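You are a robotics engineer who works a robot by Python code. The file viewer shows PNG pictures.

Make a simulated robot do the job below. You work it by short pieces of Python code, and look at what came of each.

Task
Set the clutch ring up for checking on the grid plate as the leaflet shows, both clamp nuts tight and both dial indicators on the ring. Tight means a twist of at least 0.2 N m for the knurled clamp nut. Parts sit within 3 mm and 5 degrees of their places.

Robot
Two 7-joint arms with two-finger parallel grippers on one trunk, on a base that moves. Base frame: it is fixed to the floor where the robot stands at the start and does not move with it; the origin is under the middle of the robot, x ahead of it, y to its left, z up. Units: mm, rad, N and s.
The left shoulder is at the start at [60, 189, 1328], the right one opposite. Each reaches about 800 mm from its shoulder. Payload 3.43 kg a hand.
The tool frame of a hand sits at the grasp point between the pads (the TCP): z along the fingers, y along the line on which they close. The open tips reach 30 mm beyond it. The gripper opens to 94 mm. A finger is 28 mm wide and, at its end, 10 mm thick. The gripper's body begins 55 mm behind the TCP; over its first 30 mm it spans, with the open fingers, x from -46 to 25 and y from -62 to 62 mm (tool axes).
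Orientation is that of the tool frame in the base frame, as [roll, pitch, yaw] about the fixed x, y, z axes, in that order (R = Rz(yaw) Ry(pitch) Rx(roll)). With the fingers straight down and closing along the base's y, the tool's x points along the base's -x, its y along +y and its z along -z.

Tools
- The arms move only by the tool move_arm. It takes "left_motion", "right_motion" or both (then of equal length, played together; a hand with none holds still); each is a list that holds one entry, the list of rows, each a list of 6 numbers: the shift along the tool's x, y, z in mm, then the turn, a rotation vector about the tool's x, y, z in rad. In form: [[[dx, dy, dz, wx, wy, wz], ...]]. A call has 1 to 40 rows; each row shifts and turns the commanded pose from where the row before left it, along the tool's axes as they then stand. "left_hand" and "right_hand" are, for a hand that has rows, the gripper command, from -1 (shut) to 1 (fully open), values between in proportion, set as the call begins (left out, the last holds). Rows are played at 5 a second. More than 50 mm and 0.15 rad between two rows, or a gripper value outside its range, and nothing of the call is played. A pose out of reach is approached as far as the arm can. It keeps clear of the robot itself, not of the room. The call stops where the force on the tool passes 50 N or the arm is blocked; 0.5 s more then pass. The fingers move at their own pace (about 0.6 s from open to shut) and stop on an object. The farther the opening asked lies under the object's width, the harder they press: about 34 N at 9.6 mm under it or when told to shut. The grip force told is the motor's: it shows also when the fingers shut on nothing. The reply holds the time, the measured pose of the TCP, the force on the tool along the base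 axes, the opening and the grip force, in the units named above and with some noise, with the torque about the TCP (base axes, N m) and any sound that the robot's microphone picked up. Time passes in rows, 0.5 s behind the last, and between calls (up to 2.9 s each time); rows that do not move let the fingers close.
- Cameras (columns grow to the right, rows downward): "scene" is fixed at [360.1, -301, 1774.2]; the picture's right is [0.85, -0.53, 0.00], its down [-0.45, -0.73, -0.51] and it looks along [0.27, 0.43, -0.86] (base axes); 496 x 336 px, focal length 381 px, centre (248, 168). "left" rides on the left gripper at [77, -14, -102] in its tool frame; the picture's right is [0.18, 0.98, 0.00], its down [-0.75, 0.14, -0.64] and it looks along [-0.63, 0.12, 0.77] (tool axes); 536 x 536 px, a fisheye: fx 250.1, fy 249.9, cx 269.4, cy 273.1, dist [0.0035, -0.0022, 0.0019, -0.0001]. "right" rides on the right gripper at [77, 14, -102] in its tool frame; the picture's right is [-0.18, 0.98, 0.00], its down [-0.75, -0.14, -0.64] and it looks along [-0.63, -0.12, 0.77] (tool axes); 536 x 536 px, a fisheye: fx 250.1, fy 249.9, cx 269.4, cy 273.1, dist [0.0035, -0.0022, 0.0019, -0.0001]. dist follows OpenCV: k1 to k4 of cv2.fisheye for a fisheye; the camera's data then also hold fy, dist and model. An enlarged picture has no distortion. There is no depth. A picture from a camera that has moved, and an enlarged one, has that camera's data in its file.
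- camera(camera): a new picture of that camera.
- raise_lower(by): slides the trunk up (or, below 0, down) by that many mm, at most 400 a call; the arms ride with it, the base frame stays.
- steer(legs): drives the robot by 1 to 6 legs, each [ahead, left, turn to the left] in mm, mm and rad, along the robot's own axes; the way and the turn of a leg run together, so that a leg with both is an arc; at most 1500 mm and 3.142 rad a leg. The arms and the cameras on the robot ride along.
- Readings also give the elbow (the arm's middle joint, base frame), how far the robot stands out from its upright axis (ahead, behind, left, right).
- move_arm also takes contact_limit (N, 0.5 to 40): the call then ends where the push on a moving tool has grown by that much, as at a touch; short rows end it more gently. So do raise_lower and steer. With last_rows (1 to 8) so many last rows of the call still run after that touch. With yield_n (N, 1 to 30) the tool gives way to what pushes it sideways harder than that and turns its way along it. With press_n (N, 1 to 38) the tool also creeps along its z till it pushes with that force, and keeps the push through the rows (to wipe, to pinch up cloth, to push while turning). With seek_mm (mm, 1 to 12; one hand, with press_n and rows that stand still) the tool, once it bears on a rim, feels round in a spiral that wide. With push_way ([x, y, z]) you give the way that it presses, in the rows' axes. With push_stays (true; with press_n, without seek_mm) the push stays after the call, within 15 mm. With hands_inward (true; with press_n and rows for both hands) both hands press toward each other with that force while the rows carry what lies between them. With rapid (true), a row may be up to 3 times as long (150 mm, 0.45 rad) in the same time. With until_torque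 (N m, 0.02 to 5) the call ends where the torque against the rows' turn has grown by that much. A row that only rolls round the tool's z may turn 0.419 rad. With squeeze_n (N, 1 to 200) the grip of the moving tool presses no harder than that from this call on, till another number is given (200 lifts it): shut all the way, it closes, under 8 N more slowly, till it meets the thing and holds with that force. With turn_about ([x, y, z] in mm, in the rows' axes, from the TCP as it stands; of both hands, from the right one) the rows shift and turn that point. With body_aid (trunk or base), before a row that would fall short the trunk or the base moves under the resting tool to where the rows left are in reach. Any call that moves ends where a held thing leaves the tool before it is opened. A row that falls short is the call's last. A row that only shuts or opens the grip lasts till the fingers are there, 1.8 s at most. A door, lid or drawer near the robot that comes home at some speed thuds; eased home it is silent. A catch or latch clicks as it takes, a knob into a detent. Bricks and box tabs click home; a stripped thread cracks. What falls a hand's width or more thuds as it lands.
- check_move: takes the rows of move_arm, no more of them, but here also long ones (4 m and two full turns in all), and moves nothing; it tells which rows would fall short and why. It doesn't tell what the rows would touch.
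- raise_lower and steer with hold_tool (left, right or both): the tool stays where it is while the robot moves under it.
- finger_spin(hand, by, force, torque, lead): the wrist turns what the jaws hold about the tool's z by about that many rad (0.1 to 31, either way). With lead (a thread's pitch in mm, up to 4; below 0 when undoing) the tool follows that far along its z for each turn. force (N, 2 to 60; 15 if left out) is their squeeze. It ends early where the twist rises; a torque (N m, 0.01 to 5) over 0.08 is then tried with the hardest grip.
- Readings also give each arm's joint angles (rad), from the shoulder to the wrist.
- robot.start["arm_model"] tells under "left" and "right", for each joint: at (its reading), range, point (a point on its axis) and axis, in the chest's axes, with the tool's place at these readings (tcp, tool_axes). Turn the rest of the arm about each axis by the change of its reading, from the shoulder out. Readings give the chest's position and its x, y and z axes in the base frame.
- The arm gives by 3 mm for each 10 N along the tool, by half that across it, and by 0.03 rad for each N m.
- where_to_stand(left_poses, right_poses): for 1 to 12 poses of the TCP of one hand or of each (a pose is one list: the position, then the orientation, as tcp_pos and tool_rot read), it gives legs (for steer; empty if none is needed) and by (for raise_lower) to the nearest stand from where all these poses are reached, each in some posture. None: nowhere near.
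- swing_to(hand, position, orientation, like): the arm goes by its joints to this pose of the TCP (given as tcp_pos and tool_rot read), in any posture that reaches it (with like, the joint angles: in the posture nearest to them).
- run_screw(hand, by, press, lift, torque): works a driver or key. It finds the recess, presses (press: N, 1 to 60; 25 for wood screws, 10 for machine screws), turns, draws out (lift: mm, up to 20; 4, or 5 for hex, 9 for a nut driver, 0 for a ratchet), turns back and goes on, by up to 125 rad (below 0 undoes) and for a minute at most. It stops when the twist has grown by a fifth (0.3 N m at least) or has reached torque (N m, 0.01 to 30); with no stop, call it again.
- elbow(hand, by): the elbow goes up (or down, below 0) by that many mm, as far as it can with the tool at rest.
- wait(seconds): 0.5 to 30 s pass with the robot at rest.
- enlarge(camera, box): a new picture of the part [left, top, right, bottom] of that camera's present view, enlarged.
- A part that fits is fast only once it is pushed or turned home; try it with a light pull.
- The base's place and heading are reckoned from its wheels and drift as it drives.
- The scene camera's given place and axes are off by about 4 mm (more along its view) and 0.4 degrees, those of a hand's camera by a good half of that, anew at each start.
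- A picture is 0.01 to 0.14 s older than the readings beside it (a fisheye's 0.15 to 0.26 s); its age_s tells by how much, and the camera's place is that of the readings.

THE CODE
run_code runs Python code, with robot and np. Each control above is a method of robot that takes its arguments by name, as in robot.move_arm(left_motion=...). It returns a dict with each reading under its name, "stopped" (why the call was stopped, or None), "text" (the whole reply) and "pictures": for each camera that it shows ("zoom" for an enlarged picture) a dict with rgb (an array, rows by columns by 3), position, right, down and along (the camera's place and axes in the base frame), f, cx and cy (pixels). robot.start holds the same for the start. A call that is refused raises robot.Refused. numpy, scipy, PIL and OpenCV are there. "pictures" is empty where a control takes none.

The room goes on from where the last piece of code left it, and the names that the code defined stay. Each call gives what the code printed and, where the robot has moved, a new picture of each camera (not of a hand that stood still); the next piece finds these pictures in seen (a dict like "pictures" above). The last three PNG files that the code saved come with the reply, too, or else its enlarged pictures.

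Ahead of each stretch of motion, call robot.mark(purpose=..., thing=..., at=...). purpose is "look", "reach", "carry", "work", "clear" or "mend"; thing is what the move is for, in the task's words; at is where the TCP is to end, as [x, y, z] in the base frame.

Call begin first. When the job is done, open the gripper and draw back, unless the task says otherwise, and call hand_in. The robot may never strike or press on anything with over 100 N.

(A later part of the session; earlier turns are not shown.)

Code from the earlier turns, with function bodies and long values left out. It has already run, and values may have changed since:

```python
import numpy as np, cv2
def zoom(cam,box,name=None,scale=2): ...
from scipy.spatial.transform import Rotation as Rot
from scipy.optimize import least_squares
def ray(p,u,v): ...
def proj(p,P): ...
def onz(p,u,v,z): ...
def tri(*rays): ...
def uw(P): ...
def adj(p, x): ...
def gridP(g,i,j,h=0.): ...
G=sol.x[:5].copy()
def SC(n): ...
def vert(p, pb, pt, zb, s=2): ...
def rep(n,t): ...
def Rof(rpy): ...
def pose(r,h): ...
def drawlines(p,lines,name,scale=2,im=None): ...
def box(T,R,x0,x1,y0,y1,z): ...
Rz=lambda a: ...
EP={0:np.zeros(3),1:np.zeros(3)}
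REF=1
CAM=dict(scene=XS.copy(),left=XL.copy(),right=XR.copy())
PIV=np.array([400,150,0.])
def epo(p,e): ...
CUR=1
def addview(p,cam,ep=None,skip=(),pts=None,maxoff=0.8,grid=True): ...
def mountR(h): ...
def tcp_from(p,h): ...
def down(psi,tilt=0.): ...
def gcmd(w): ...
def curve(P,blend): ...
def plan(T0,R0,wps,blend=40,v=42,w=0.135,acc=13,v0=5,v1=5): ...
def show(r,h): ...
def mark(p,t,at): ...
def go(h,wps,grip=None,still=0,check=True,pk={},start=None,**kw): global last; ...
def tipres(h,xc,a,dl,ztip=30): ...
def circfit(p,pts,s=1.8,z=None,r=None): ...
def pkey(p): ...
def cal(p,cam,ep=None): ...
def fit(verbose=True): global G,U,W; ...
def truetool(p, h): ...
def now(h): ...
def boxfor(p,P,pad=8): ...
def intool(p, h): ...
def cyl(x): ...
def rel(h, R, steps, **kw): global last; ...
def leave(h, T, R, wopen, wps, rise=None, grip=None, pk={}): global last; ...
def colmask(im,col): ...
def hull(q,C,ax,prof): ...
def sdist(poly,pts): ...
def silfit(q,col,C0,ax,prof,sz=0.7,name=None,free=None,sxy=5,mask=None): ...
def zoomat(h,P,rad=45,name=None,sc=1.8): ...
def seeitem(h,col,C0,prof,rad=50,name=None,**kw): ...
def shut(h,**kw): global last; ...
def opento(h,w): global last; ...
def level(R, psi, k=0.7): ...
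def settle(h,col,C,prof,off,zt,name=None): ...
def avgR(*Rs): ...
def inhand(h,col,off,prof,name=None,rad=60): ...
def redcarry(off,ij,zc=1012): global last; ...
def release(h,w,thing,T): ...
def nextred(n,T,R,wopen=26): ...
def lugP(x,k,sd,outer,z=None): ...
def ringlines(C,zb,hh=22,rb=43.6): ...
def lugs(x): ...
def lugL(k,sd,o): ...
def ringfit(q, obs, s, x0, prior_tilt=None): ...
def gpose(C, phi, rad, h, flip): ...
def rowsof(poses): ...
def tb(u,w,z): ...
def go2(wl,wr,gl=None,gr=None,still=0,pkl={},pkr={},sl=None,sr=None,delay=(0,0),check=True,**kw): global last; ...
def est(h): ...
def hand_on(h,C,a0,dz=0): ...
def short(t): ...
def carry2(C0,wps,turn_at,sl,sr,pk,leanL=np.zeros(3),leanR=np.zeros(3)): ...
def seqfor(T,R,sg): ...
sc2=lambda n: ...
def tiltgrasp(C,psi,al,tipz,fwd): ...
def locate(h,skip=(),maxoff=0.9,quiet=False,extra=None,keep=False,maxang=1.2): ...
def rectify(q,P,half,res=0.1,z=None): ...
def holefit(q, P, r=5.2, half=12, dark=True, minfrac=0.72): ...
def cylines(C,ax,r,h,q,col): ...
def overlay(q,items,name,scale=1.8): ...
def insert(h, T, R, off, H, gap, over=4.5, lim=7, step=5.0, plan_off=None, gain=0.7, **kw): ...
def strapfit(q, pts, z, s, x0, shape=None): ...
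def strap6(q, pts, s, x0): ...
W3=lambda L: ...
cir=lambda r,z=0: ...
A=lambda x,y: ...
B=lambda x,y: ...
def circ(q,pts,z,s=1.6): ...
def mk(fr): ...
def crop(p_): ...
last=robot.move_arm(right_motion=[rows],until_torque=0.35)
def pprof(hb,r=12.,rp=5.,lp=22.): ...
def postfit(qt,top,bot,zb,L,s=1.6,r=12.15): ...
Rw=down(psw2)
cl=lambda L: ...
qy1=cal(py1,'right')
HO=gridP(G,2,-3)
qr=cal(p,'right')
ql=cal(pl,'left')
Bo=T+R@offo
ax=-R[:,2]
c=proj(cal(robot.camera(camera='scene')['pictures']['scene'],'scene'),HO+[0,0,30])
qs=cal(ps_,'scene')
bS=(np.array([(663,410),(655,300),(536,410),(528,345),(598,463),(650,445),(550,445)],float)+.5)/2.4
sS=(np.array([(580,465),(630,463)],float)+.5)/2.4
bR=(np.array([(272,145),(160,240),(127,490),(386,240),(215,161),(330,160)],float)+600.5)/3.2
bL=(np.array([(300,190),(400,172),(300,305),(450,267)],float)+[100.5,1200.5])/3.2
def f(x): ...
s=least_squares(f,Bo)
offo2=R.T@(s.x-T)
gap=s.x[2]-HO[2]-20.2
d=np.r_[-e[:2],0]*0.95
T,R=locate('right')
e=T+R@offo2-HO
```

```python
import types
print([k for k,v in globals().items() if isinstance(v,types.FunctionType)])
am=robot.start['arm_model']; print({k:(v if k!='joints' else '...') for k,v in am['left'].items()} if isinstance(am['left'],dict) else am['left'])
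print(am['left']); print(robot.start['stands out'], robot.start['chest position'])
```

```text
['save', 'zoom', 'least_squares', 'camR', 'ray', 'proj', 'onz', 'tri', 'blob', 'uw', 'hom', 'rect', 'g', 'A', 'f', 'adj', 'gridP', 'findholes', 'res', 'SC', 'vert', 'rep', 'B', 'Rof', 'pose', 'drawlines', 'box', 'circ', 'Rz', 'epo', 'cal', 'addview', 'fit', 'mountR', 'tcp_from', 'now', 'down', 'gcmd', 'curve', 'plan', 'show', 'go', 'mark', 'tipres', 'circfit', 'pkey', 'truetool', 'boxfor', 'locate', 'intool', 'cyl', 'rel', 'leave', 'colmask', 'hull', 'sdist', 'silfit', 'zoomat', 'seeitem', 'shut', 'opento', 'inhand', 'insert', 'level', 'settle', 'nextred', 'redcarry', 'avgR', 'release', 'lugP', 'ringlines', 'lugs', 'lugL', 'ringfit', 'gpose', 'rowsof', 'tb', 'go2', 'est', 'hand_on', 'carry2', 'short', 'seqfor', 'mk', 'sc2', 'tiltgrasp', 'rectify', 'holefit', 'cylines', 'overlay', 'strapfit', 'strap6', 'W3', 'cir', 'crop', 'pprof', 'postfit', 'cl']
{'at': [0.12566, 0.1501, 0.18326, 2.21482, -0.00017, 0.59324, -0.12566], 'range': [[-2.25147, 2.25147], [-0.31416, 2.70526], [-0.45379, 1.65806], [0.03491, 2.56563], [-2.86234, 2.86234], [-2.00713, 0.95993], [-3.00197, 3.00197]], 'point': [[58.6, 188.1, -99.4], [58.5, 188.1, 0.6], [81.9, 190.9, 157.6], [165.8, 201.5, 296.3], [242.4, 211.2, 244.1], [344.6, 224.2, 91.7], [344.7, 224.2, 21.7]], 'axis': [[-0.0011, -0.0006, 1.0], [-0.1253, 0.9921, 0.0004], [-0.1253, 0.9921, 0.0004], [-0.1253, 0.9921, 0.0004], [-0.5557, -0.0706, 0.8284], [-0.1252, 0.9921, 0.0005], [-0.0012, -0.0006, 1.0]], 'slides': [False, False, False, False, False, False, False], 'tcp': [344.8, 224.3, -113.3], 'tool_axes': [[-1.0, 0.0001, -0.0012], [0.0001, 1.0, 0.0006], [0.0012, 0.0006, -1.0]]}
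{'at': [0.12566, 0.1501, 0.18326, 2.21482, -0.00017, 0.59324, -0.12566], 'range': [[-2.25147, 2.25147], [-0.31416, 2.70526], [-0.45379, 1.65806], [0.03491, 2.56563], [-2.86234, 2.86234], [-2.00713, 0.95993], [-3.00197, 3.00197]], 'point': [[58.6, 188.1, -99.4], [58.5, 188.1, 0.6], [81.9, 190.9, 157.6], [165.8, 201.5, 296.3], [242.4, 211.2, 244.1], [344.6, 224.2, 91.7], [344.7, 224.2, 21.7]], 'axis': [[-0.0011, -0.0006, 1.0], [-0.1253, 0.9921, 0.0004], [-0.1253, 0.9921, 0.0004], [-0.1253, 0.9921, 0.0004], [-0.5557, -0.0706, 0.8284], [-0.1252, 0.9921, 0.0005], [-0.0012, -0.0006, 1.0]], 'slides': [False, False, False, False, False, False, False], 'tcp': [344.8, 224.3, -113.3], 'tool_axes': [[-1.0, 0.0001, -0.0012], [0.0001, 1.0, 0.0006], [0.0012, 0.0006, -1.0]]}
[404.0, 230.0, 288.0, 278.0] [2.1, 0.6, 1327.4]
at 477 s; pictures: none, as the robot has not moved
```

```python
AM={h:{k:np.array(v) for k,v in am[h].items()} for h in am}
def rod(a,t):
    K=np.array([[0,-a[2],a[1]],[a[2],0,-a[0]],[-a[1],a[0],0]]); return np.eye(3)+np.sin(t)*K+(1-np.cos(t))*K@K
def fk(h,q,pts=False):
    m=AM[h]; Rr=np.eye(3); t_=np.zeros(3); P=[]
    for i in range(7):
        a=m['axis'][i]/np.linalg.norm(m['axis'][i]); Ri=rod(a,q[i]-m['at'][i]); p0=m['point'][i]; P.append(Rr@p0+t_)
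        t_=t_+Rr@(p0-Ri@p0); Rr=Rr@Ri
    out=(Rr@m['tcp']+t_,Rr@m['tool_axes'].T)
    return out+(np.array(P),) if pts else out
def ik(h,Tc,Rc,q0=None,mar=0.05):
    m=AM[h]; lo,hi=m['range'][:,0]+mar,m['range'][:,1]-mar; lo[4],hi[4]=-2.0,2.0
    if q0 is None:
        q1=np.arctan2(Tc[1]-m['point'][0][1],Tc[0]-m['point'][0][0]); ps=np.arctan2(-Rc[0,1],Rc[1,1]); sg=m['axis'][0][2]
        q0=np.array([q1*np.sign(sg),0.8,0.3,1.5,0,0.5,0]); best=None
        for q7 in np.linspace(-2.8,2.8,9):
            q0[6]=q7; e=Rot.from_matrix(Rc.T@fk(h,q0)[1]).magnitude()
            if best is None or e<best[0]: best=(e,q7)
        q0[6]=best[1]
    f=lambda q:(lambda T_,R_:np.r_[T_-Tc,200*Rot.from_matrix(Rc.T@R_).as_rotvec()])(*fk(h,q))
    s=least_squares(f,np.clip(q0,lo+1e-3,hi-1e-3),bounds=(lo,hi),max_nfev=60); return s.x,np.linalg.norm(s.fun)
def inchest(st,Tt,Rt):
    # st: table u,w, heading (table), chest z ; pose in table axes
    Rb=Rz(st[2]); return Rb.T@(np.array(Tt)-np.array([st[0],st[1],st[3]])-Rb@np.array([2.5,0,0])),Rb.T@Rt
dg=np.radians
def tp(u,w,ztip,ps,al=0.): R_=down(dg(ps),dg(al)); return np.array([u,w,ztip])-30*R_[:,2],R_
print(down(0,dg(20))[:,2], fk('right',np.array(last['right_joint angles']))[0], Rz(0.714).T@(T-np.array(last['chest position'])))
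def poses(al): return {'y1':('left',tp(864,372,856,0)),'y1up':('left',tp(864,372,930,0)),'y2':('left',tp(977,365,859,15.5,al)),'y2up':('left',tp(950,365,950,15.5,al)),
 'Op':('left',tp(631,139,962,-30)),'Opup':('left',tp(631,139,1010,-30)),'Wp':('left',tp(651,314,930,82,al)),'Wpup':('left',tp(651,314,985,82,al)),
 'DA':('left',tp(833,-97,898,-30)),'DAup':('left',tp(833,-97,965,-30)),'dL':('left',tp(647,286,946,-30)),'dLup':('left',tp(647,286,1020,-30)),'dR':('right',tp(607,152,980,30)),'dRup':('right',tp(607,152,1050,30))}
for th,ub,wb,al in ((-30,240,42,20),(-30,240,42,15),(-30,240,80,15),(-40,236,42,12),(-40,236,80,10),(-45,236,100,0),(-50,238,120,0)):
    for cz in (1220,1260):
        st=(ub,wb,dg(th),cz); print(th,ub,wb,al,cz,{k:int(round(ik(h,*inchest(st,*P))[1])) for k,(h,P) in poses(al).items()})
```

```text
[ 0.34  0.   -0.94] [ 398.   -141.86 -257.79] [ 397.36 -141.   -259.75]
-30 240 42 20 1220 {'y1': 0, 'y1up': 0, 'y2': 0, 'y2up': 0, 'Op': 0, 'Opup': 3, 'Wp': 0, 'Wpup': 0, 'DA': 0, 'DAup': 0, 'dL': 0, 'dLup': 0, 'dR': 0, 'dRup': 9}
-30 240 42 20 1260 {'y1': 0, 'y1up': 0, 'y2': 0, 'y2up': 0, 'Op': 0, 'Opup': 0, 'Wp': 0, 'Wpup': 0, 'DA': 0, 'DAup': 0, 'dL': 0, 'dLup': 0, 'dR': 0, 'dRup': 0}
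-30 240 42 15 1220 {'y1': 0, 'y1up': 0, 'y2': 0, 'y2up': 0, 'Op': 0, 'Opup': 3, 'Wp': 0, 'Wpup': 0, 'DA': 0, 'DAup': 0, 'dL': 0, 'dLup': 0, 'dR': 0, 'dRup': 9}
-30 240 42 15 1260 {'y1': 0, 'y1up': 0, 'y2': 0, 'y2up': 0, 'Op': 0, 'Opup': 0, 'Wp': 0, 'Wpup': 0, 'DA': 0, 'DAup': 0, 'dL': 0, 'dLup': 0, 'dR': 0, 'dRup': 0}
-30 240 80 15 1220 {'y1': 0, 'y1up': 0, 'y2': 0, 'y2up': 2, 'Op': 0, 'Opup': 0, 'Wp': 0, 'Wpup': 0, 'DA': 1, 'DAup': 4, 'dL': 0, 'dLup': 0, 'dR': 0, 'dRup': 2}
-30 240 80 15 1260 {'y1': 0, 'y1up': 0, 'y2': 0, 'y2up': 0, 'Op': 0, 'Opup': 8, 'Wp': 0, 'Wpup': 2, 'DA': 0, 'DAup': 0, 'dL': 0, 'dLup': 0, 'dR': 1, 'dRup': 2}
-40 236 42 12 1220 {'y1': 0, 'y1up': 1, 'y2': 0, 'y2up': 0, 'Op': 0, 'Opup': 0, 'Wp': 0, 'Wpup': 0, 'DA': 0, 'DAup': 0, 'dL': 0, 'dLup': 0, 'dR': 3, 'dRup': 18}
-40 236 42 12 1260 {'y1': 0, 'y1up': 0, 'y2': 0, 'y2up': 0, 'Op': 0, 'Opup': 0, 'Wp': 0, 'Wpup': 0, 'DA': 0, 'DAup': 1, 'dL': 0, 'dLup': 0, 'dR': 0, 'dRup': 9}
-40 236 80 10 1220 {'y1': 0, 'y1up': 0, 'y2': 0, 'y2up': 0, 'Op': 0, 'Opup': 0, 'Wp': 0, 'Wpup': 0, 'DA': 0, 'DAup': 0, 'dL': 0, 'dLup': 0, 'dR': 0, 'dRup': 11}
-40 236 80 10 1260 {'y1': 3, 'y1up': 0, 'y2': 0, 'y2up': 0, 'Op': 0, 'Opup': 0, 'Wp': 0, 'Wpup': 0, 'DA': 0, 'DAup': 0, 'dL': 0, 'dLup': 0, 'dR': 0, 'dRup': 1}
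-45 236 100 0 1220 {'y1': 0, 'y1up': 0, 'y2': 18, 'y2up': 12, 'Op': 0, 'Opup': 0, 'Wp': 0, 'Wpup': 0, 'DA': 0, 'DAup': 0, 'dL': 0, 'dLup': 0, 'dR': 0, 'dRup': 11}
-45 236 100 0 1260 {'y1': 9, 'y1up': 0, 'y2': 20, 'y2up': 7, 'Op': 0, 'Opup': 0, 'Wp': 0, 'Wpup': 0, 'DA': 0, 'DAup': 0, 'dL': 0, 'dLup': 8, 'dR': 0, 'dRup': 2}
-50 238 120 0 1220 {'y1': 0, 'y1up': 2, 'y2': 13, 'y2up': 7, 'Op': 0, 'Opup': 0, 'Wp': 0, 'Wpup': 0, 'DA': 0, 'DAup': 0, 'dL': 0, 'dLup': 0, 'dR': 0, 'dRup': 11}
-50 238 120 0 1260 {'y1': 0, 'y1up': 0, 'y2': 14, 'y2up': 3, 'Op': 0, 'Opup': 0, 'Wp': 0, 'Wpup': 0, 'DA': 0, 'DAup': 0, 'dL': 0, 'dLup': 0, 'dR': 0, 'dRup': 2}
at 477 s; pictures: none, as the robot has not moved
```

```python
print(EP,CUR,REF,uw(np.array([223.9,87.5,0])),CAM)
for st in ((236,46,dg(-30.5),1220),(236,46,dg(-30.5),1245),(236,25,dg(-30.5),1220)):
    for nm,P in (('DB',tp(778,-213,897,-45)),('DBup',tp(778,-213,935,-45)),('DBup2',tp(760,-195,965,-45)),('DB8',tp(778,-213,897,-45,8)),('DB8up',tp(778,-213,965,-45,8)),('y2',tp(977,365,859,15.5,18)),('y2up',tp(965,365,930,15.5,18)),('y1',tp(864,372,856,0)),('y1up',tp(864,372,930,0))):
        q_,e_=ik('left',*inchest(st,*P),mar=0.02); print(st[1],st[3],nm,q_,round(e_,1))
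```

```text
{0: array([ 2.85, -0.4 , -0.01]), 1: array([0., 0., 0.])} 1 1 [235.94  46.05   0.  ] {'scene': array([ 1.3 ,  0.03,  6.55, -0.01, -0.  ,  0.01]), 'left': array([-0.59, -0.7 , -0.16, -0.  , -0.  ,  0.  ]), 'right': array([ 2.38,  0.2 , -3.48,  0.  , -0.  ,  0.  ])}
46 1220 DB [-0.25  1.3   0.06  0.85  0.    0.94 -0.01] 0.1
46 1220 DBup [-0.25  1.33 -0.22  1.08  0.    0.94 -0.01] 2.1
46 1220 DBup2 [-0.25  0.97  0.24  1.01  0.    0.93 -0.01] 0.0
46 1220 DB8 [-0.25  1.03  0.42  0.85  0.    0.7  -0.01] 0.0
46 1220 DB8up [-0.25  1.    0.13  1.14  0.    0.74 -0.01] 0.0
46 1220 y2 [ 0.84  1.58 -0.29  0.99  0.02  0.55 -0.06] 0.0
46 1220 y2up [ 0.85  1.25 -0.09  1.12  0.03  0.55 -0.07] 0.0
46 1220 y1 [ 0.92  1.04  0.78  0.4  -0.    0.92 -0.39] 0.0
46 1220 y1up [ 0.92  0.98  0.3   1.02 -0.    0.84 -0.39] 0.0
46 1245 DB [-0.25  1.34  0.14  0.73  0.    0.94 -0.01] 0.0
46 1245 DBup [-0.25  1.36 -0.14  0.99  0.    0.94 -0.01] 0.0
46 1245 DBup2 [-0.25  1.24 -0.22  1.28  0.    0.85 -0.01] 0.0
46 1245 DB8 [-0.25  1.1   0.42  0.81  0.    0.67 -0.01] 0.0
46 1245 DB8up [-0.25  1.01  0.21  1.06  0.    0.71 -0.01] 0.0
46 1245 y2 [ 0.84  1.63 -0.24  0.89  0.02  0.55 -0.06] 0.0
46 1245 y2up [ 0.85  1.28 -0.04  1.06  0.03  0.53 -0.07] 0.0
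46 1245 y1 [ 0.92  1.13  0.77  0.32 -0.    0.92 -0.39] 0.0
46 1245 y1up [ 0.92  1.14  0.08  1.16 -0.    0.77 -0.39] 0.0
25 1220 DB [-0.22  1.1   0.43  0.67  0.    0.94 -0.03] 0.0
25 1220 DBup [-0.22  1.16  0.05  1.03  0.    0.91 -0.03] 0.0
25 1220 DBup2 [-0.22  0.88  0.33  1.05  0.    0.88 -0.03] 0.0
25 1220 DB8 [-0.22  1.05  0.25  1.1   0.01  0.6  -0.04] 0.0
25 1220 DB8up [-0.22  0.94  0.16  1.22  0.01  0.68 -0.04] 0.0
25 1220 y2 [ 0.88  1.49 -0.04  0.77  0.04  0.61 -0.11] 0.0
25 1220 y2up [ 0.89  1.23  0.01  1.    0.05  0.59 -0.12] 0.0
25 1220 y1 [ 0.96  1.29  0.07  1.02 -0.    0.76 -0.42] 0.0
25 1220 y1up [ 0.96  0.99  0.37  0.9  -0.    0.89 -0.42] 0.0
at 477 s; pictures: none, as the robot has not moved
```

```python
T,R=release('right',40,'orange post',T)
mark('clear','orange post',T+[0,0,85])
T,R=go('right',[(T+[0,0,85],None)],start=(T,R))
Tl0,Rl0=now('left')
mark('reach','yellow arm',Rz(-1.065)@(Tl0-[223.9,87.5,0])+[223.9,87.5,0])
last=robot.steer(legs=[[0,0,-1.065]]); print(last['text'])
```

```text
t=477.5 right T=[621.65 239.23 962.33] uw=[654.4  124.21 962.33] psi=1.5687 z=[0.0037, 0.0074, -1.0] F=[-0.8, 0.6, -0.7] M=[0.01, -0.01, 0.01] w=40.5 gf=0.0 chest=1221.9 stop=None
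    ["right joints allow a turn about the tool's z of: [3.665, -2.269]"]
holes [(-2, -3), (0, -3), (1, -3)] max mm 0.02 dv [ 1.59 -0.06  0.23] [-0.21  1.49  0.36] T [619.91 239.68 962.12] z [0.0024, 0.0079, -1.0] psi 1.5693
t=478.9 right T=[ 619.33  239.75 1046.35] uw=[ 652.22  125.13 1046.35] psi=1.5680 z=[0.0021, 0.0067, -1.0] F=[-0.7, 0.4, 0.5] M=[-0.02, -0.04, 0.0] w=40.5 gf=0.0 chest=1221.8 stop=None
    ["right joints allow a turn about the tool's z of: [3.665, -2.269]"]
clock: 482.0
left_tcp_pos: [630.6, 199.5, 1095.0]
left_tool_rot: [3.136, -0.001, 2.781]
left_ft_force: [-0.4, -0.4, -0.1]
left_torque: [0.01, 0.02, -0.01]
left_grip_width: 57.7
left_grip_force: 0.0
left_joint angles: [0.227, 0.042, 0.389, 2.14, -0.007, 0.569, -0.215]
left_elbow: [456.0, 229.0, 1511.7]
right_tcp_pos: [549.2, -188.7, 1047.4]
right_tool_rot: [-3.139, 0.006, -2.654]
right_ft_force: [-0.2, -0.8, 0.1]
right_torque: [0.01, 0.06, 0.01]
right_grip_width: 40.5
right_grip_force: 0.2
right_joint angles: [-0.141, 0.194, 0.595, 1.796, 0.007, 0.548, -0.719]
right_elbow: [377.6, -155.5, 1465.1]
trunk travel left (down, up): [-794.0, 196.0]
robot x, y, heading: [227.6, 85.9, -0.368]
stands out: [452.0, 250.0, 301.0, 263.0]
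chest position: [229.7, 83.5, 1221.5]
chest axes: [[0.933, -0.3598, -0.0012], [0.3598, 0.933, -0.0001], [0.0011, -0.0004, 1.0]]
stops so far: 2, the hardest at 52 N
at 482 s; pictures: scene, right, left, 1425_zoom.png, 1426_zoom.png, 1427_zoom.png
```

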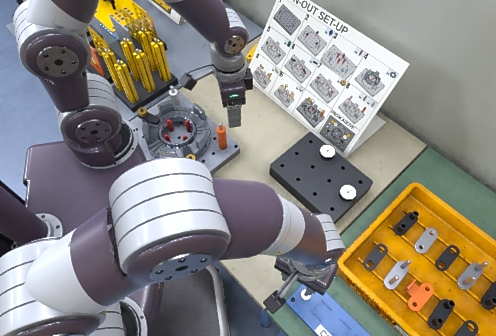

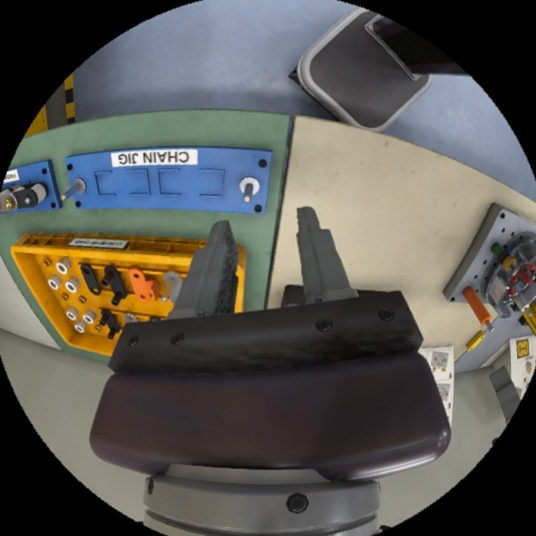

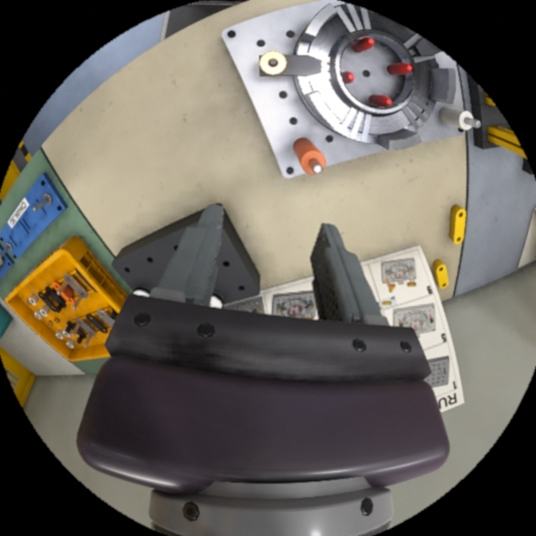

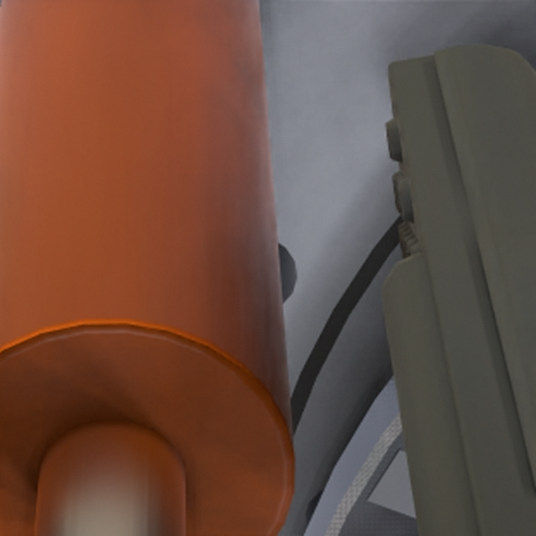

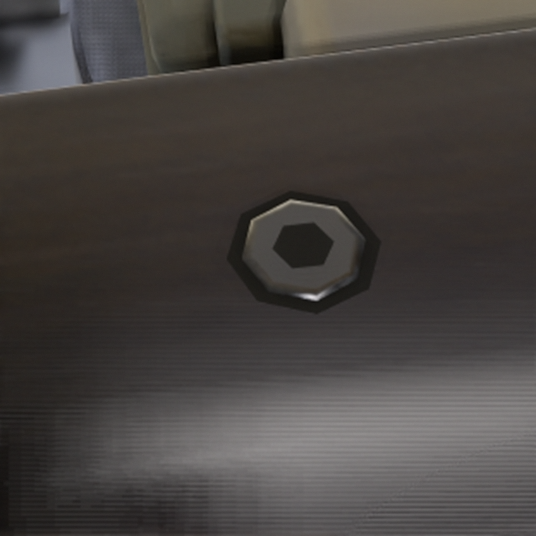

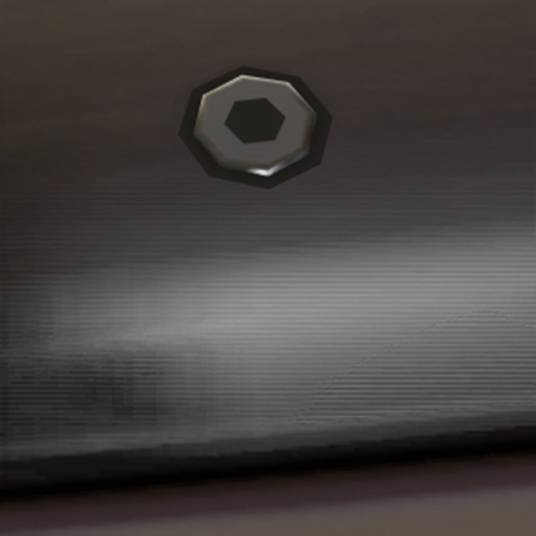

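```python
EP[2]=np.zeros(3); CUR=2
p=zoom('left',[215,0,445,190]); q=cal(p,'left'); print(p['rgb'].shape)
free=[(-2,-3),(0,-3),(1,-3),(2,-2),(2,2),(-2,-2),(0,0)]
drawlines(q,[(gridP(G,*g)+cir(5.2),(255,0,0)) for g in free],'z1.png',2)
```

```text
(536, 536, 3)
at 482 s; pictures: z1.png
```

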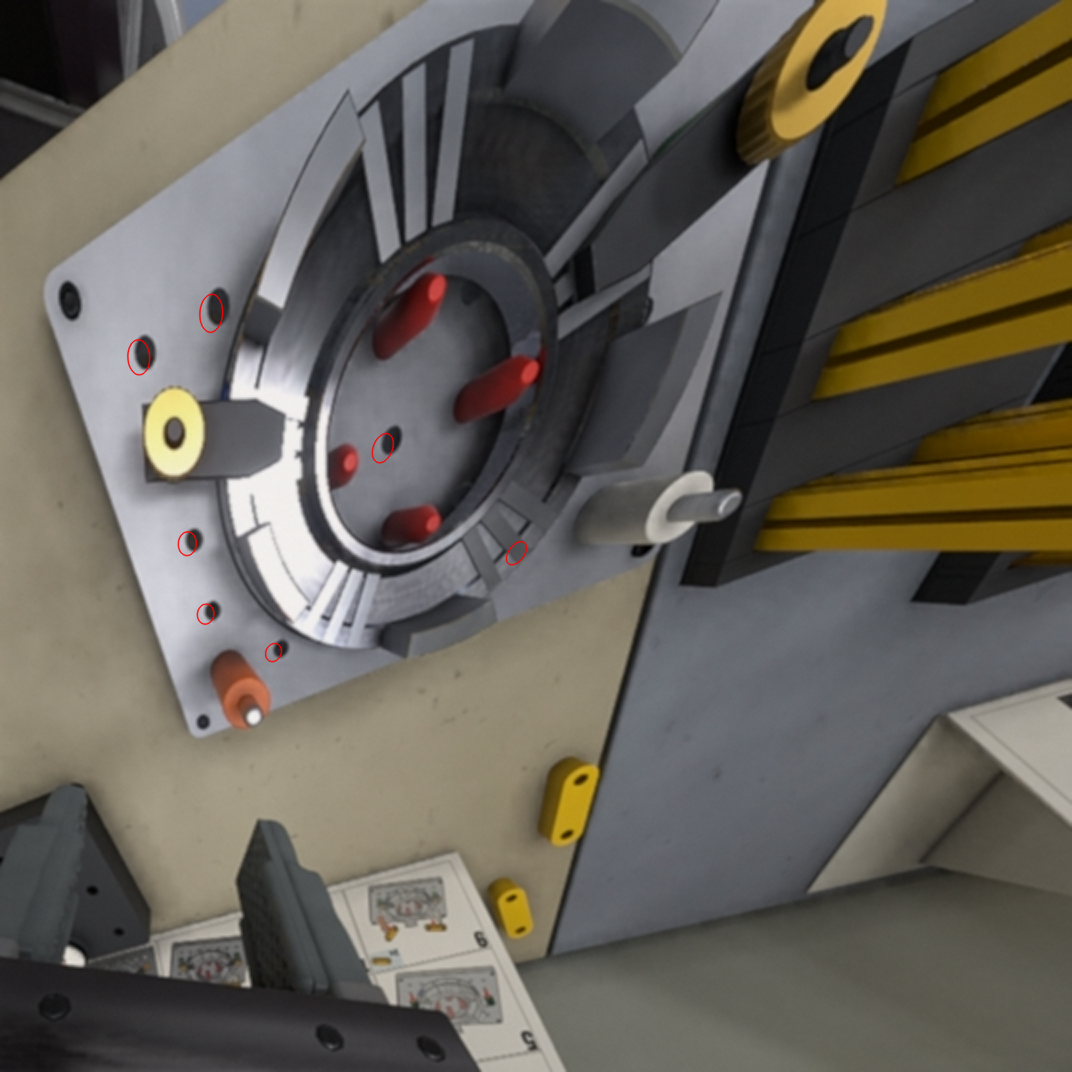

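```python
def holeobs(h,ks):
    p0=robot.camera(camera=h)['pictures'][h]; q=cal(p0,h); obs=[]
    for g in ks:
        P=gridP(G,*g); uv=proj(q,P)
        if min(uv)<22 or max(uv)>514: continue
        rad=24 if min(uv)>24 and max(uv)<512 else 21
        p=zoom(h,[int(uv[0]-rad),int(uv[1]-rad),int(uv[0]+rad),int(uv[1]+rad)]); o=holefit(cal(p,h),P,half=13)
        if o is not None: obs.append((h,g,p,o))
    return obs
ob=holeobs('left',free)+holeobs('right',[(-2,-3),(0,-3),(1,-3),(-2,-2),(2,-2)]); print([(o[0],o[1]) for o in ob])
def f(x):
    dv=dict(left=x[3:9],right=x[9:15]); r=[x[3:6]/0.8,x[6:9]/0.002,x[9:12]/0.8,x[12:15]/0.002]
    for h,g,p_,o in ob: r.append((onz(epo(adj(p_,CAM[h]+dv[h]),x[:3]),*o,G[2])-gridP(G,*g))[:2]/(0.1 if h=='left' else 0.3))
    return np.concatenate(r)
s=least_squares(f,np.zeros(15),x_scale='jac'); print(s.x[:2],s.x[2]*1000,np.round(s.fun,1), np.sqrt(np.diag(np.linalg.inv(s.jac.T@s.jac)))[:3]*[1,1,1000])
EP[2]=s.x[:3].copy()
Tl,Rl=locate('left'); print(uw(Tl)); print(uw(now('right')[0]))
pa=zoom('left',[410,190,500,305],'z1.png',1.8); qa=cal(pa,'left')
```

```text
[('left', (-2, -3)), ('left', (0, -3)), ('left', (1, -3)), ('left', (2, -2)), ('left', (-2, -2)), ('left', (0, 0)), ('right', (-2, -3)), ('right', (0, -3)), ('right', (1, -3)), ('right', (-2, -2)), ('right', (2, -2))]
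[-0.67 -2.46] -11.899927370675867 [-0.  -0.7  1.  -0.2  0.  -0.4  0.1  0.1 -0.3  0.1  0.   0.2  0.   0.1 -0.1 -0.1  0.1  0.1 -0.   0.  -0.4 -0.3  0.4  0.2  0.3  0.   0.  -0.6  0.   0.   0.
  0.1 -0.3  0.4] [0.81 0.84 1.84]
holes [(-2, -3), (-2, -2), (0, -3), (1, -3), (2, -2)] max mm 0.07 dv [-0.08 -0.49  0.67] [-0.65  0.27 -0.64] T [ 630.45  194.64 1095.44] z [0.0018, 0.0045, -1.0] psi -0.3731
[ 655.1    78.77 1095.44]
[ 501.51 -288.26 1047.21]
at 482 s; pictures: z1.png
```

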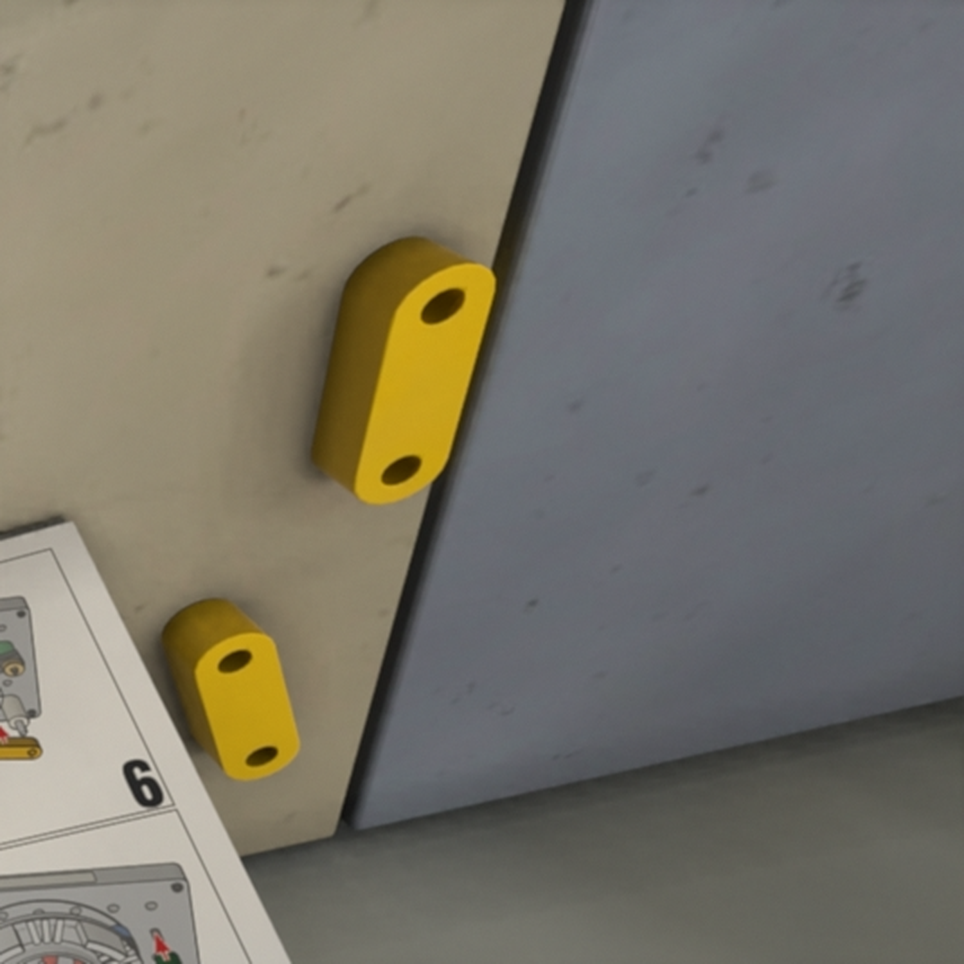

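```python
for a,b in (((442,304),(800,429)),((401,469),(627,484)),((234,661),(297,452)),((261,756),(221,537))):
    X,e=tri(ray(qa,(a[0]+.5)/1.8,(a[1]+.5)/1.8),ray(qy1,(b[0]+.5)/1.8,(b[1]+.5)/1.8)); print(uw(X),round(e[0],2),uw(onz(qa,(a[0]+.5)/1.8,(a[1]+.5)/1.8,869.8)))
print('bench edge',[uw(onz(qa,u/1.8,v/1.8,850)) for u,v in ((562,0),(430,490),(336,833))],'corner',uw(onz(qa,72/1.8,521/1.8,852)))
pe=zoom('left',[405,325,505,425],'z1.png',1.8); qe=cal(pe,'left')
pes=zoom('scene',[230,0,330,80],'z2.png',2); qes=cal(pes,'scene')
pc=np.array(last['chest position']); st=(*uw(np.r_[last['robot x, y, heading'][:2],0])[:2],last['robot x, y, heading'][2]+EP[2][2]-G[3],1221); print(st)
for nm,P in (('y1',tp(879.5,372,854,0)),('y1up',tp(879.5,372,930,0)),('Wp',tp(653,329,927,82)),('Wpup',tp(653,329,985,82)),('y2',tp(993,367,858,15.5,20)),('y2up',tp(980,367,930,15.5,20)),('y2 24',tp(993,367,858,15.5,24)),('Op',tp(645,131,965,-30,20)),('Opup',tp(645,131,1015,-30,20)),('Op24',tp(645,131,965,-30,24)),('Opup',tp(645,131,1015,-30,24))):
    q_,e_=ik('left',*inchest(st,*P),mar=0.02); print(nm,q_,round(e_,1))
```

```text
[835.36 371.14 870.81] 0.15 [836.03 371.78 869.8 ]
[890.41 371.48 870.72] 0.08 [891.21 372.13 869.8 ]
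[955.96 335.32 869.65] 0.05 [955.74 335.16 869.8 ]
[1008.24  349.87  870.12] 0.16 [1008.49  349.91  869.8 ]
bench edge [array([770.65, 397.44, 850.  ]), array([921.97, 398.28, 850.  ]), array([1092.93,  398.63,  850.  ])] corner [890.99 290.75 852.  ]
(np.float64(239.29207656528138), np.float64(43.81634504469218), np.float64(-0.5596855377424187), 1221)
y1 [ 0.95  1.27  0.16  0.94 -0.    0.78 -0.39] 0.0
y1up [ 0.95  0.96  0.48  0.78 -0.    0.92 -0.39] 0.0
Wp [ 1.1   0.38  0.66  1.88 -0.    0.22  0.89] 0.0
Wpup [ 1.1   0.27  0.52  2.   -0.    0.36  0.89] 0.0
y2 [ 0.88  1.47 -0.    0.77  0.03  0.55 -0.08] 0.0
y2up [ 0.89  1.17  0.13  0.95  0.04  0.55 -0.09] 0.0
y2 24 [ 0.88  1.37  0.11  0.84  0.05  0.4  -0.1 ] 0.0
Op [ 0.56  0.39  0.38  2.54 -0.36 -0.5  -0.18] 0.0
Opup [ 0.57 -0.11  0.67  2.36  1.9   0.19 -2.42] 4.8
Op24 [ 0.61 -0.28  1.19  2.1  -0.77 -0.32  0.22] 0.0
Opup [ 0.61 -0.29  0.9   2.29  2.    0.25 -2.55] 1.2
at 482 s; pictures: z1.png, z2.png
```

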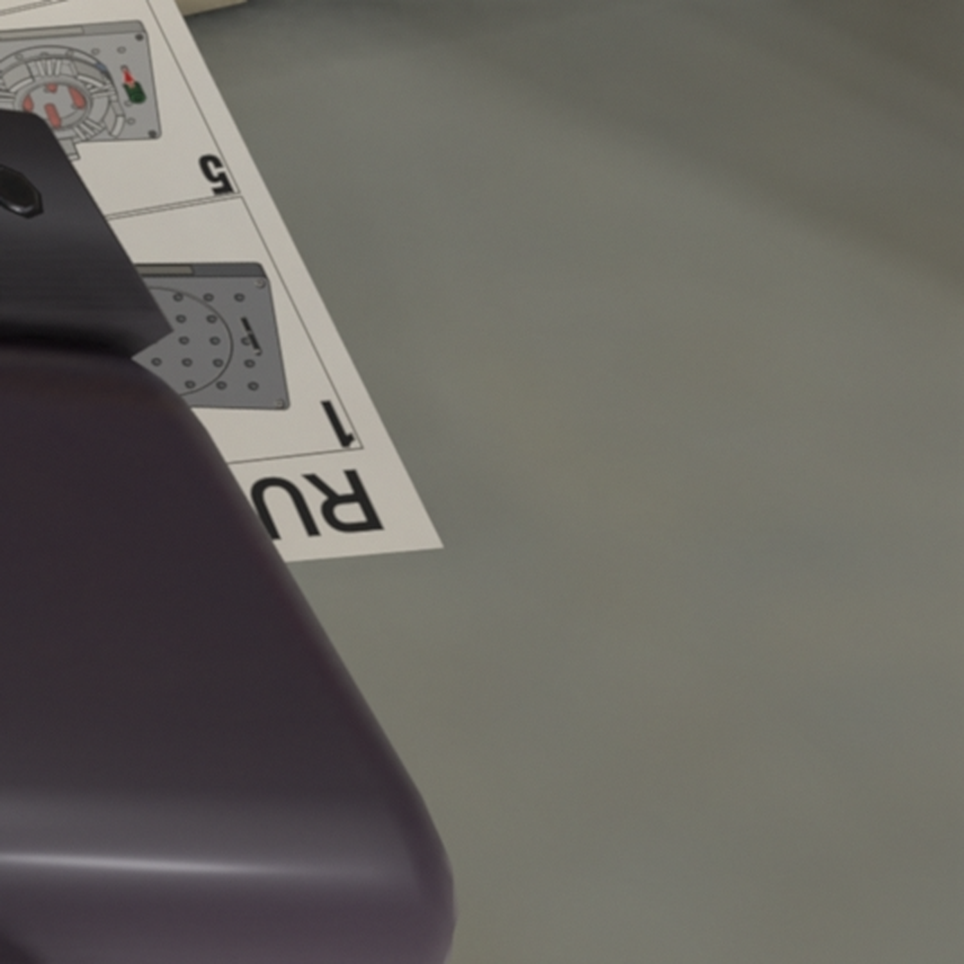

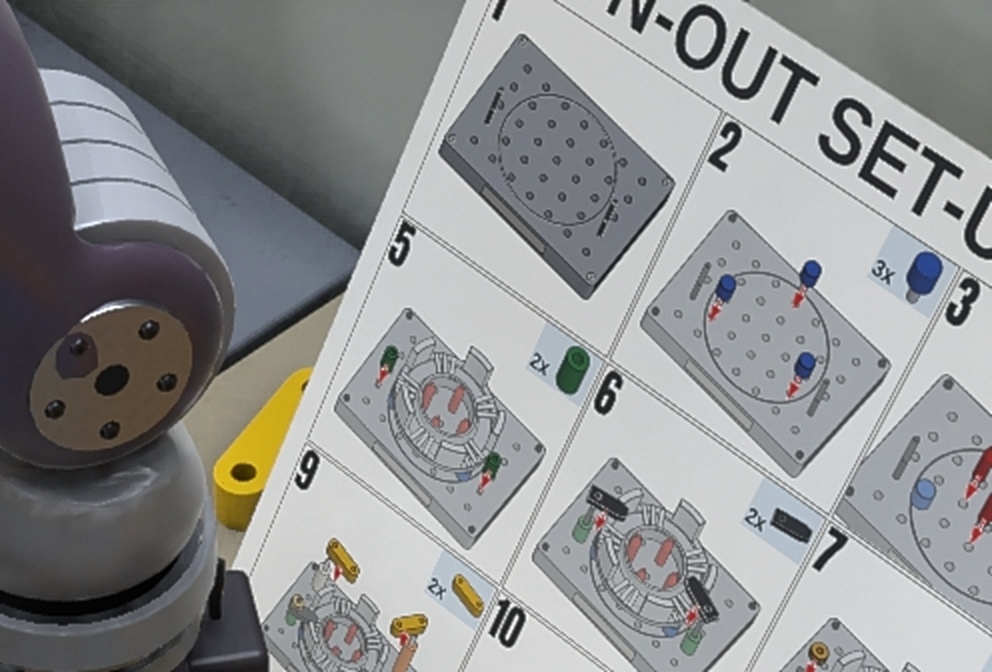

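```python
def pose(r,h):
    e=EP[CUR]; Re=Rz(e[2]); return Re@(np.array(r[h+'_tcp_pos'],float)-PIV)+PIV+np.r_[e[:2],0],Re@Rof(r[h+'_tool_rot'])
print(pose(last,'left')[0],now('left')[0],PIV)
def tpb(u,w,ztip,ps,al=0.): R_=down(dg(ps)+G[3],dg(al)); return tb(u,w,ztip)-30*R_[:,2],R_
def chain(h,ps):
    c=robot.check_move(**{h+'_motion':[rowsof([now(h)]+ps)]}); return c['text'][:330]
for al in (16,20,24):
    seq=[tpb(879.5,372,930,0),tpb(879.5,372,854,0),tpb(879.5,372,930,0),tpb(645,131,1010,-30),tpb(645,131,961,-30),tpb(645,131,1010,-30),tpb(900,367,1000,15.5,al),tpb(975,367,920,15.5,al),tpb(993,367,858,15.5,al),tpb(975,367,920,15.5,al),tpb(780,320,990,50,al),tpb(653,329,985,82,al),tpb(653,329,930,82,al)]
    print(al,chain('left',seq))
    for nm,P in (('y2',tp(993,367,858,15.5,al)),('Wp',tp(653,329,930,82,al)),('Wpup',tp(653,329,985,82,al))):
        q_,e_=ik('left',*inchest(st,*P),mar=0.02); print('  ',nm,q_,round(e_,1))
```

```text
[ 630.5  194.3 1095. ] [ 630.45  194.64 1095.44] [400. 150.   0.]
16 every row is in reach
   y2 [ 0.88  1.64 -0.2   0.68  0.02  0.74 -0.06] 0.0
   Wp [ 0.92  0.29  0.77  1.95  1.54 -0.25 -0.48] 0.0
   Wpup [ 0.92  0.44  0.21  2.33 -1.43  0.25  2.49] 0.0
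20 every row is in reach
   y2 [ 0.88  1.47 -0.    0.77  0.03  0.55 -0.08] 0.0
   Wp [ 0.86  0.33  0.74  1.99 -1.8   0.32  2.91] 0.0
   Wpup [ 0.86  0.09  0.78  2.01  1.92 -0.34 -0.84] 0.0
24 every row is in reach
   y2 [ 0.88  1.37  0.11  0.84  0.05  0.4  -0.1 ] 0.0
   Wp [ 0.81 -0.19  1.48  1.5  -1.16  0.42  2.27] 0.0
   Wpup [ 0.81  0.39  0.33  2.3  -1.7   0.39  2.86] 0.0
at 482 s; pictures: scene
```

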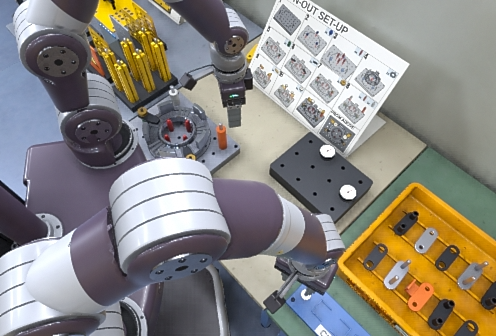

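```python
for al in (16,18,20):
    seq=[tpb(879.5,372,930,0),tpb(879.5,372,854,0),tpb(879.5,372,930,0),tpb(653,329,985,82),tpb(653,329,926,82),tpb(653,329,985,82),tpb(900,367,1000,15.5,al),tpb(975,367,920,15.5,al),tpb(993,367,858,15.5,al),tpb(975,367,920,15.5,al),tpb(860,350,1010,5,al),tpb(750,240,1020,-15,al),tpb(645,131,1012,-30,al),tpb(645,131,965,-30,al),tpb(645,131,1010,-30,al),tpb(778,-213,950,-30),tpb(778,-213,897,-30)]
    print(al,chain('left',seq))
    for cz in (1221,1250,1280):
      for nm,P in (('y2',tp(993,367,858,15.5,al)),('Op',tp(645,131,965,-30,al)),('Opup',tp(645,131,1010,-30,al))):
        q_,e_=ik('left',*inchest((*st[:3],cz),*P),q0=np.array([0.6,0.2,0.5,2.2,0,-0.3,0]) if nm!='y2' else None,mar=0.02); print('  ',cz,nm,q_,round(e_,1))
```

```text
16 left hand would fall short: row 16 (row 16: the arm can't take that pose from this posture; short by 270.0 mm and 0.192 rad; another posture of the arm reaches the last pose; with body_aid the robot looks for a place from which the rows are in reach)
   1221 y2 [ 0.88  1.64 -0.2   0.68  0.02  0.74 -0.06] 0.0
   1221 Op [ 0.51  0.19  0.63  2.35 -0.38 -0.3  -0.09] 3.3
   1221 Opup [ 0.52 -0.02  0.59  2.38 -1.16 -0.14  0.69] 0.0
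   1250 y2 [ 0.88  1.8  -0.06  0.2   0.02  0.91 -0.06] 0.0
   1250 Op [ 0.52  0.3   0.67  2.3  -0.33 -0.4  -0.16] 0.5
   1250 Opup [ 0.49  0.13  0.6   2.38 -0.41 -0.25 -0.05] 5.9
   1280 y2 [ 0.88  1.91 -0.22  0.34  0.02  0.81 -0.06] 6.0
   1280 Op [ 0.52  0.43  0.7   2.24 -0.28 -0.49 -0.22] 0.2
   1280 Opup [ 0.51  0.24  0.65  2.33 -0.35 -0.35 -0.13] 2.2
18 left hand would fall short: row 16 (row 16: the arm can't take that pose from this posture; short by 257.0 mm and 0.209 rad; another posture of the arm reaches the last pose; with body_aid the robot looks for a place from which the rows are in reach)
   1221 y2 [ 0.88  1.53 -0.06  0.71  0.03  0.64 -0.07] 0.0
   1221 Op [ 0.53  0.18  0.65  2.36 -0.41 -0.36 -0.09] 1.9
   1221 Opup [ 0.52  0.15  0.37  2.54 -0.57 -0.25  0.09] 3.7
   1250 y2 [ 0.88  1.61  0.22  0.2   0.02  0.8  -0.06] 0.0
   1250 Op [ 0.54  0.3   0.69  2.31 -0.35 -0.45 -0.17] 0.1
   1250 Opup [ 0.51  0.11  0.63  2.39 -0.41 -0.3  -0.06] 5.3
   1280 y2 [ 0.88  1.91 -0.22  0.34  0.02  0.78 -0.06] 1.0
   1280 Op [ 0.54  0.43  0.72  2.24 -0.29 -0.55 -0.23] 0.2
   1280 Opup [ 0.54  0.24  0.67  2.34 -0.39 -0.4  -0.12] 0.3
20 left hand would fall short: row 16 (row 16: the arm can't take that pose from this posture; short by 244.0 mm and 0.209 rad; another posture of the arm reaches the last pose; with body_aid the robot looks for a place from which the rows are in reach)
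   1221 y2 [ 0.88  1.47 -0.    0.77  0.03  0.55 -0.08] 0.0
   1221 Op [ 0.56  0.17  0.68  2.37 -0.43 -0.41 -0.1 ] 0.9
   1221 Opup [ 0.56  0.13  0.41  2.53 -0.63 -0.29  0.11] 1.5
   1250 y2 [ 0.88  1.66 -0.19  0.78  0.03  0.55 -0.08] 0.0
   1250 Op [ 0.56  0.3   0.71  2.32 -0.35 -0.51 -0.19] 0.3
   1250 Opup [ 0.54  0.1   0.65  2.4  -0.43 -0.36 -0.07] 4.2
   1280 y2 [ 0.88  1.71  0.03  0.42  0.03  0.64 -0.07] 0.0
   1280 Op [ 0.56  0.43  0.74  2.25 -0.31 -0.6  -0.24] 0.1
   1280 Opup [ 0.56  0.23  0.69  2.34 -0.39 -0.46 -0.14] 0.3
at 482 s; pictures: scene
```

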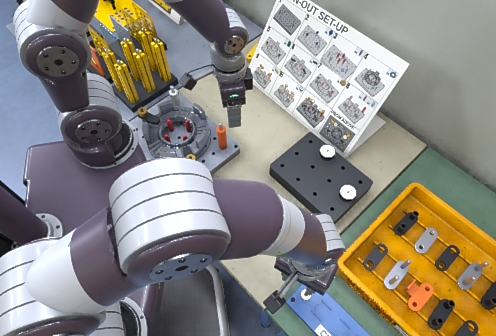

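```python
def boxl(T_,R_,x0,x1,y,z0,z1,col):
    L=[]
    for z in (z0,z1): L.append(([T_+R_@np.array(v) for v in ((x0,-y,z),(x1,-y,z),(x1,y,z),(x0,y,z),(x0,-y,z))],col))
    for x in (x0,x1):
        for yy in (-y,y): L.append(([T_+R_@np.array([x,yy,z0]),T_+R_@np.array([x,yy,z1])],col))
    return L
Tr_,Rr_=now('right'); pz=zoom('scene',[255,225,385,320]); drawlines(cal(pz,'scene'),boxl(Tr_,Rr_,-46,25,54,-55,-120,(255,255,0)),'z1.png',2.2)
Tl,Rl=now('left'); pz=zoom('scene',[165,40,295,135]); drawlines(cal(pz,'scene'),boxl(Tl,Rl,-46,25,54,-55,-120,(255,255,0)),'z2.png',2.2)
pz=robot.camera(camera='left')['pictures']['left']; qz=intool(pz,'left'); ys=np.linspace(-54,54,30); zs=np.linspace(-55,-120,30)
drawlines(qz,[(np.c_[0*ys+25,ys,0*ys+z],(255,255,0)) for z in (-55,-70,-85,-100)]+[(np.c_[0*zs+25,0*zs+y,zs],(255,0,0)) for y in (-54,-45,45,54)],'z3.png',2)
```

```text
at 482 s; pictures: z1.png, z2.png, z3.png
```

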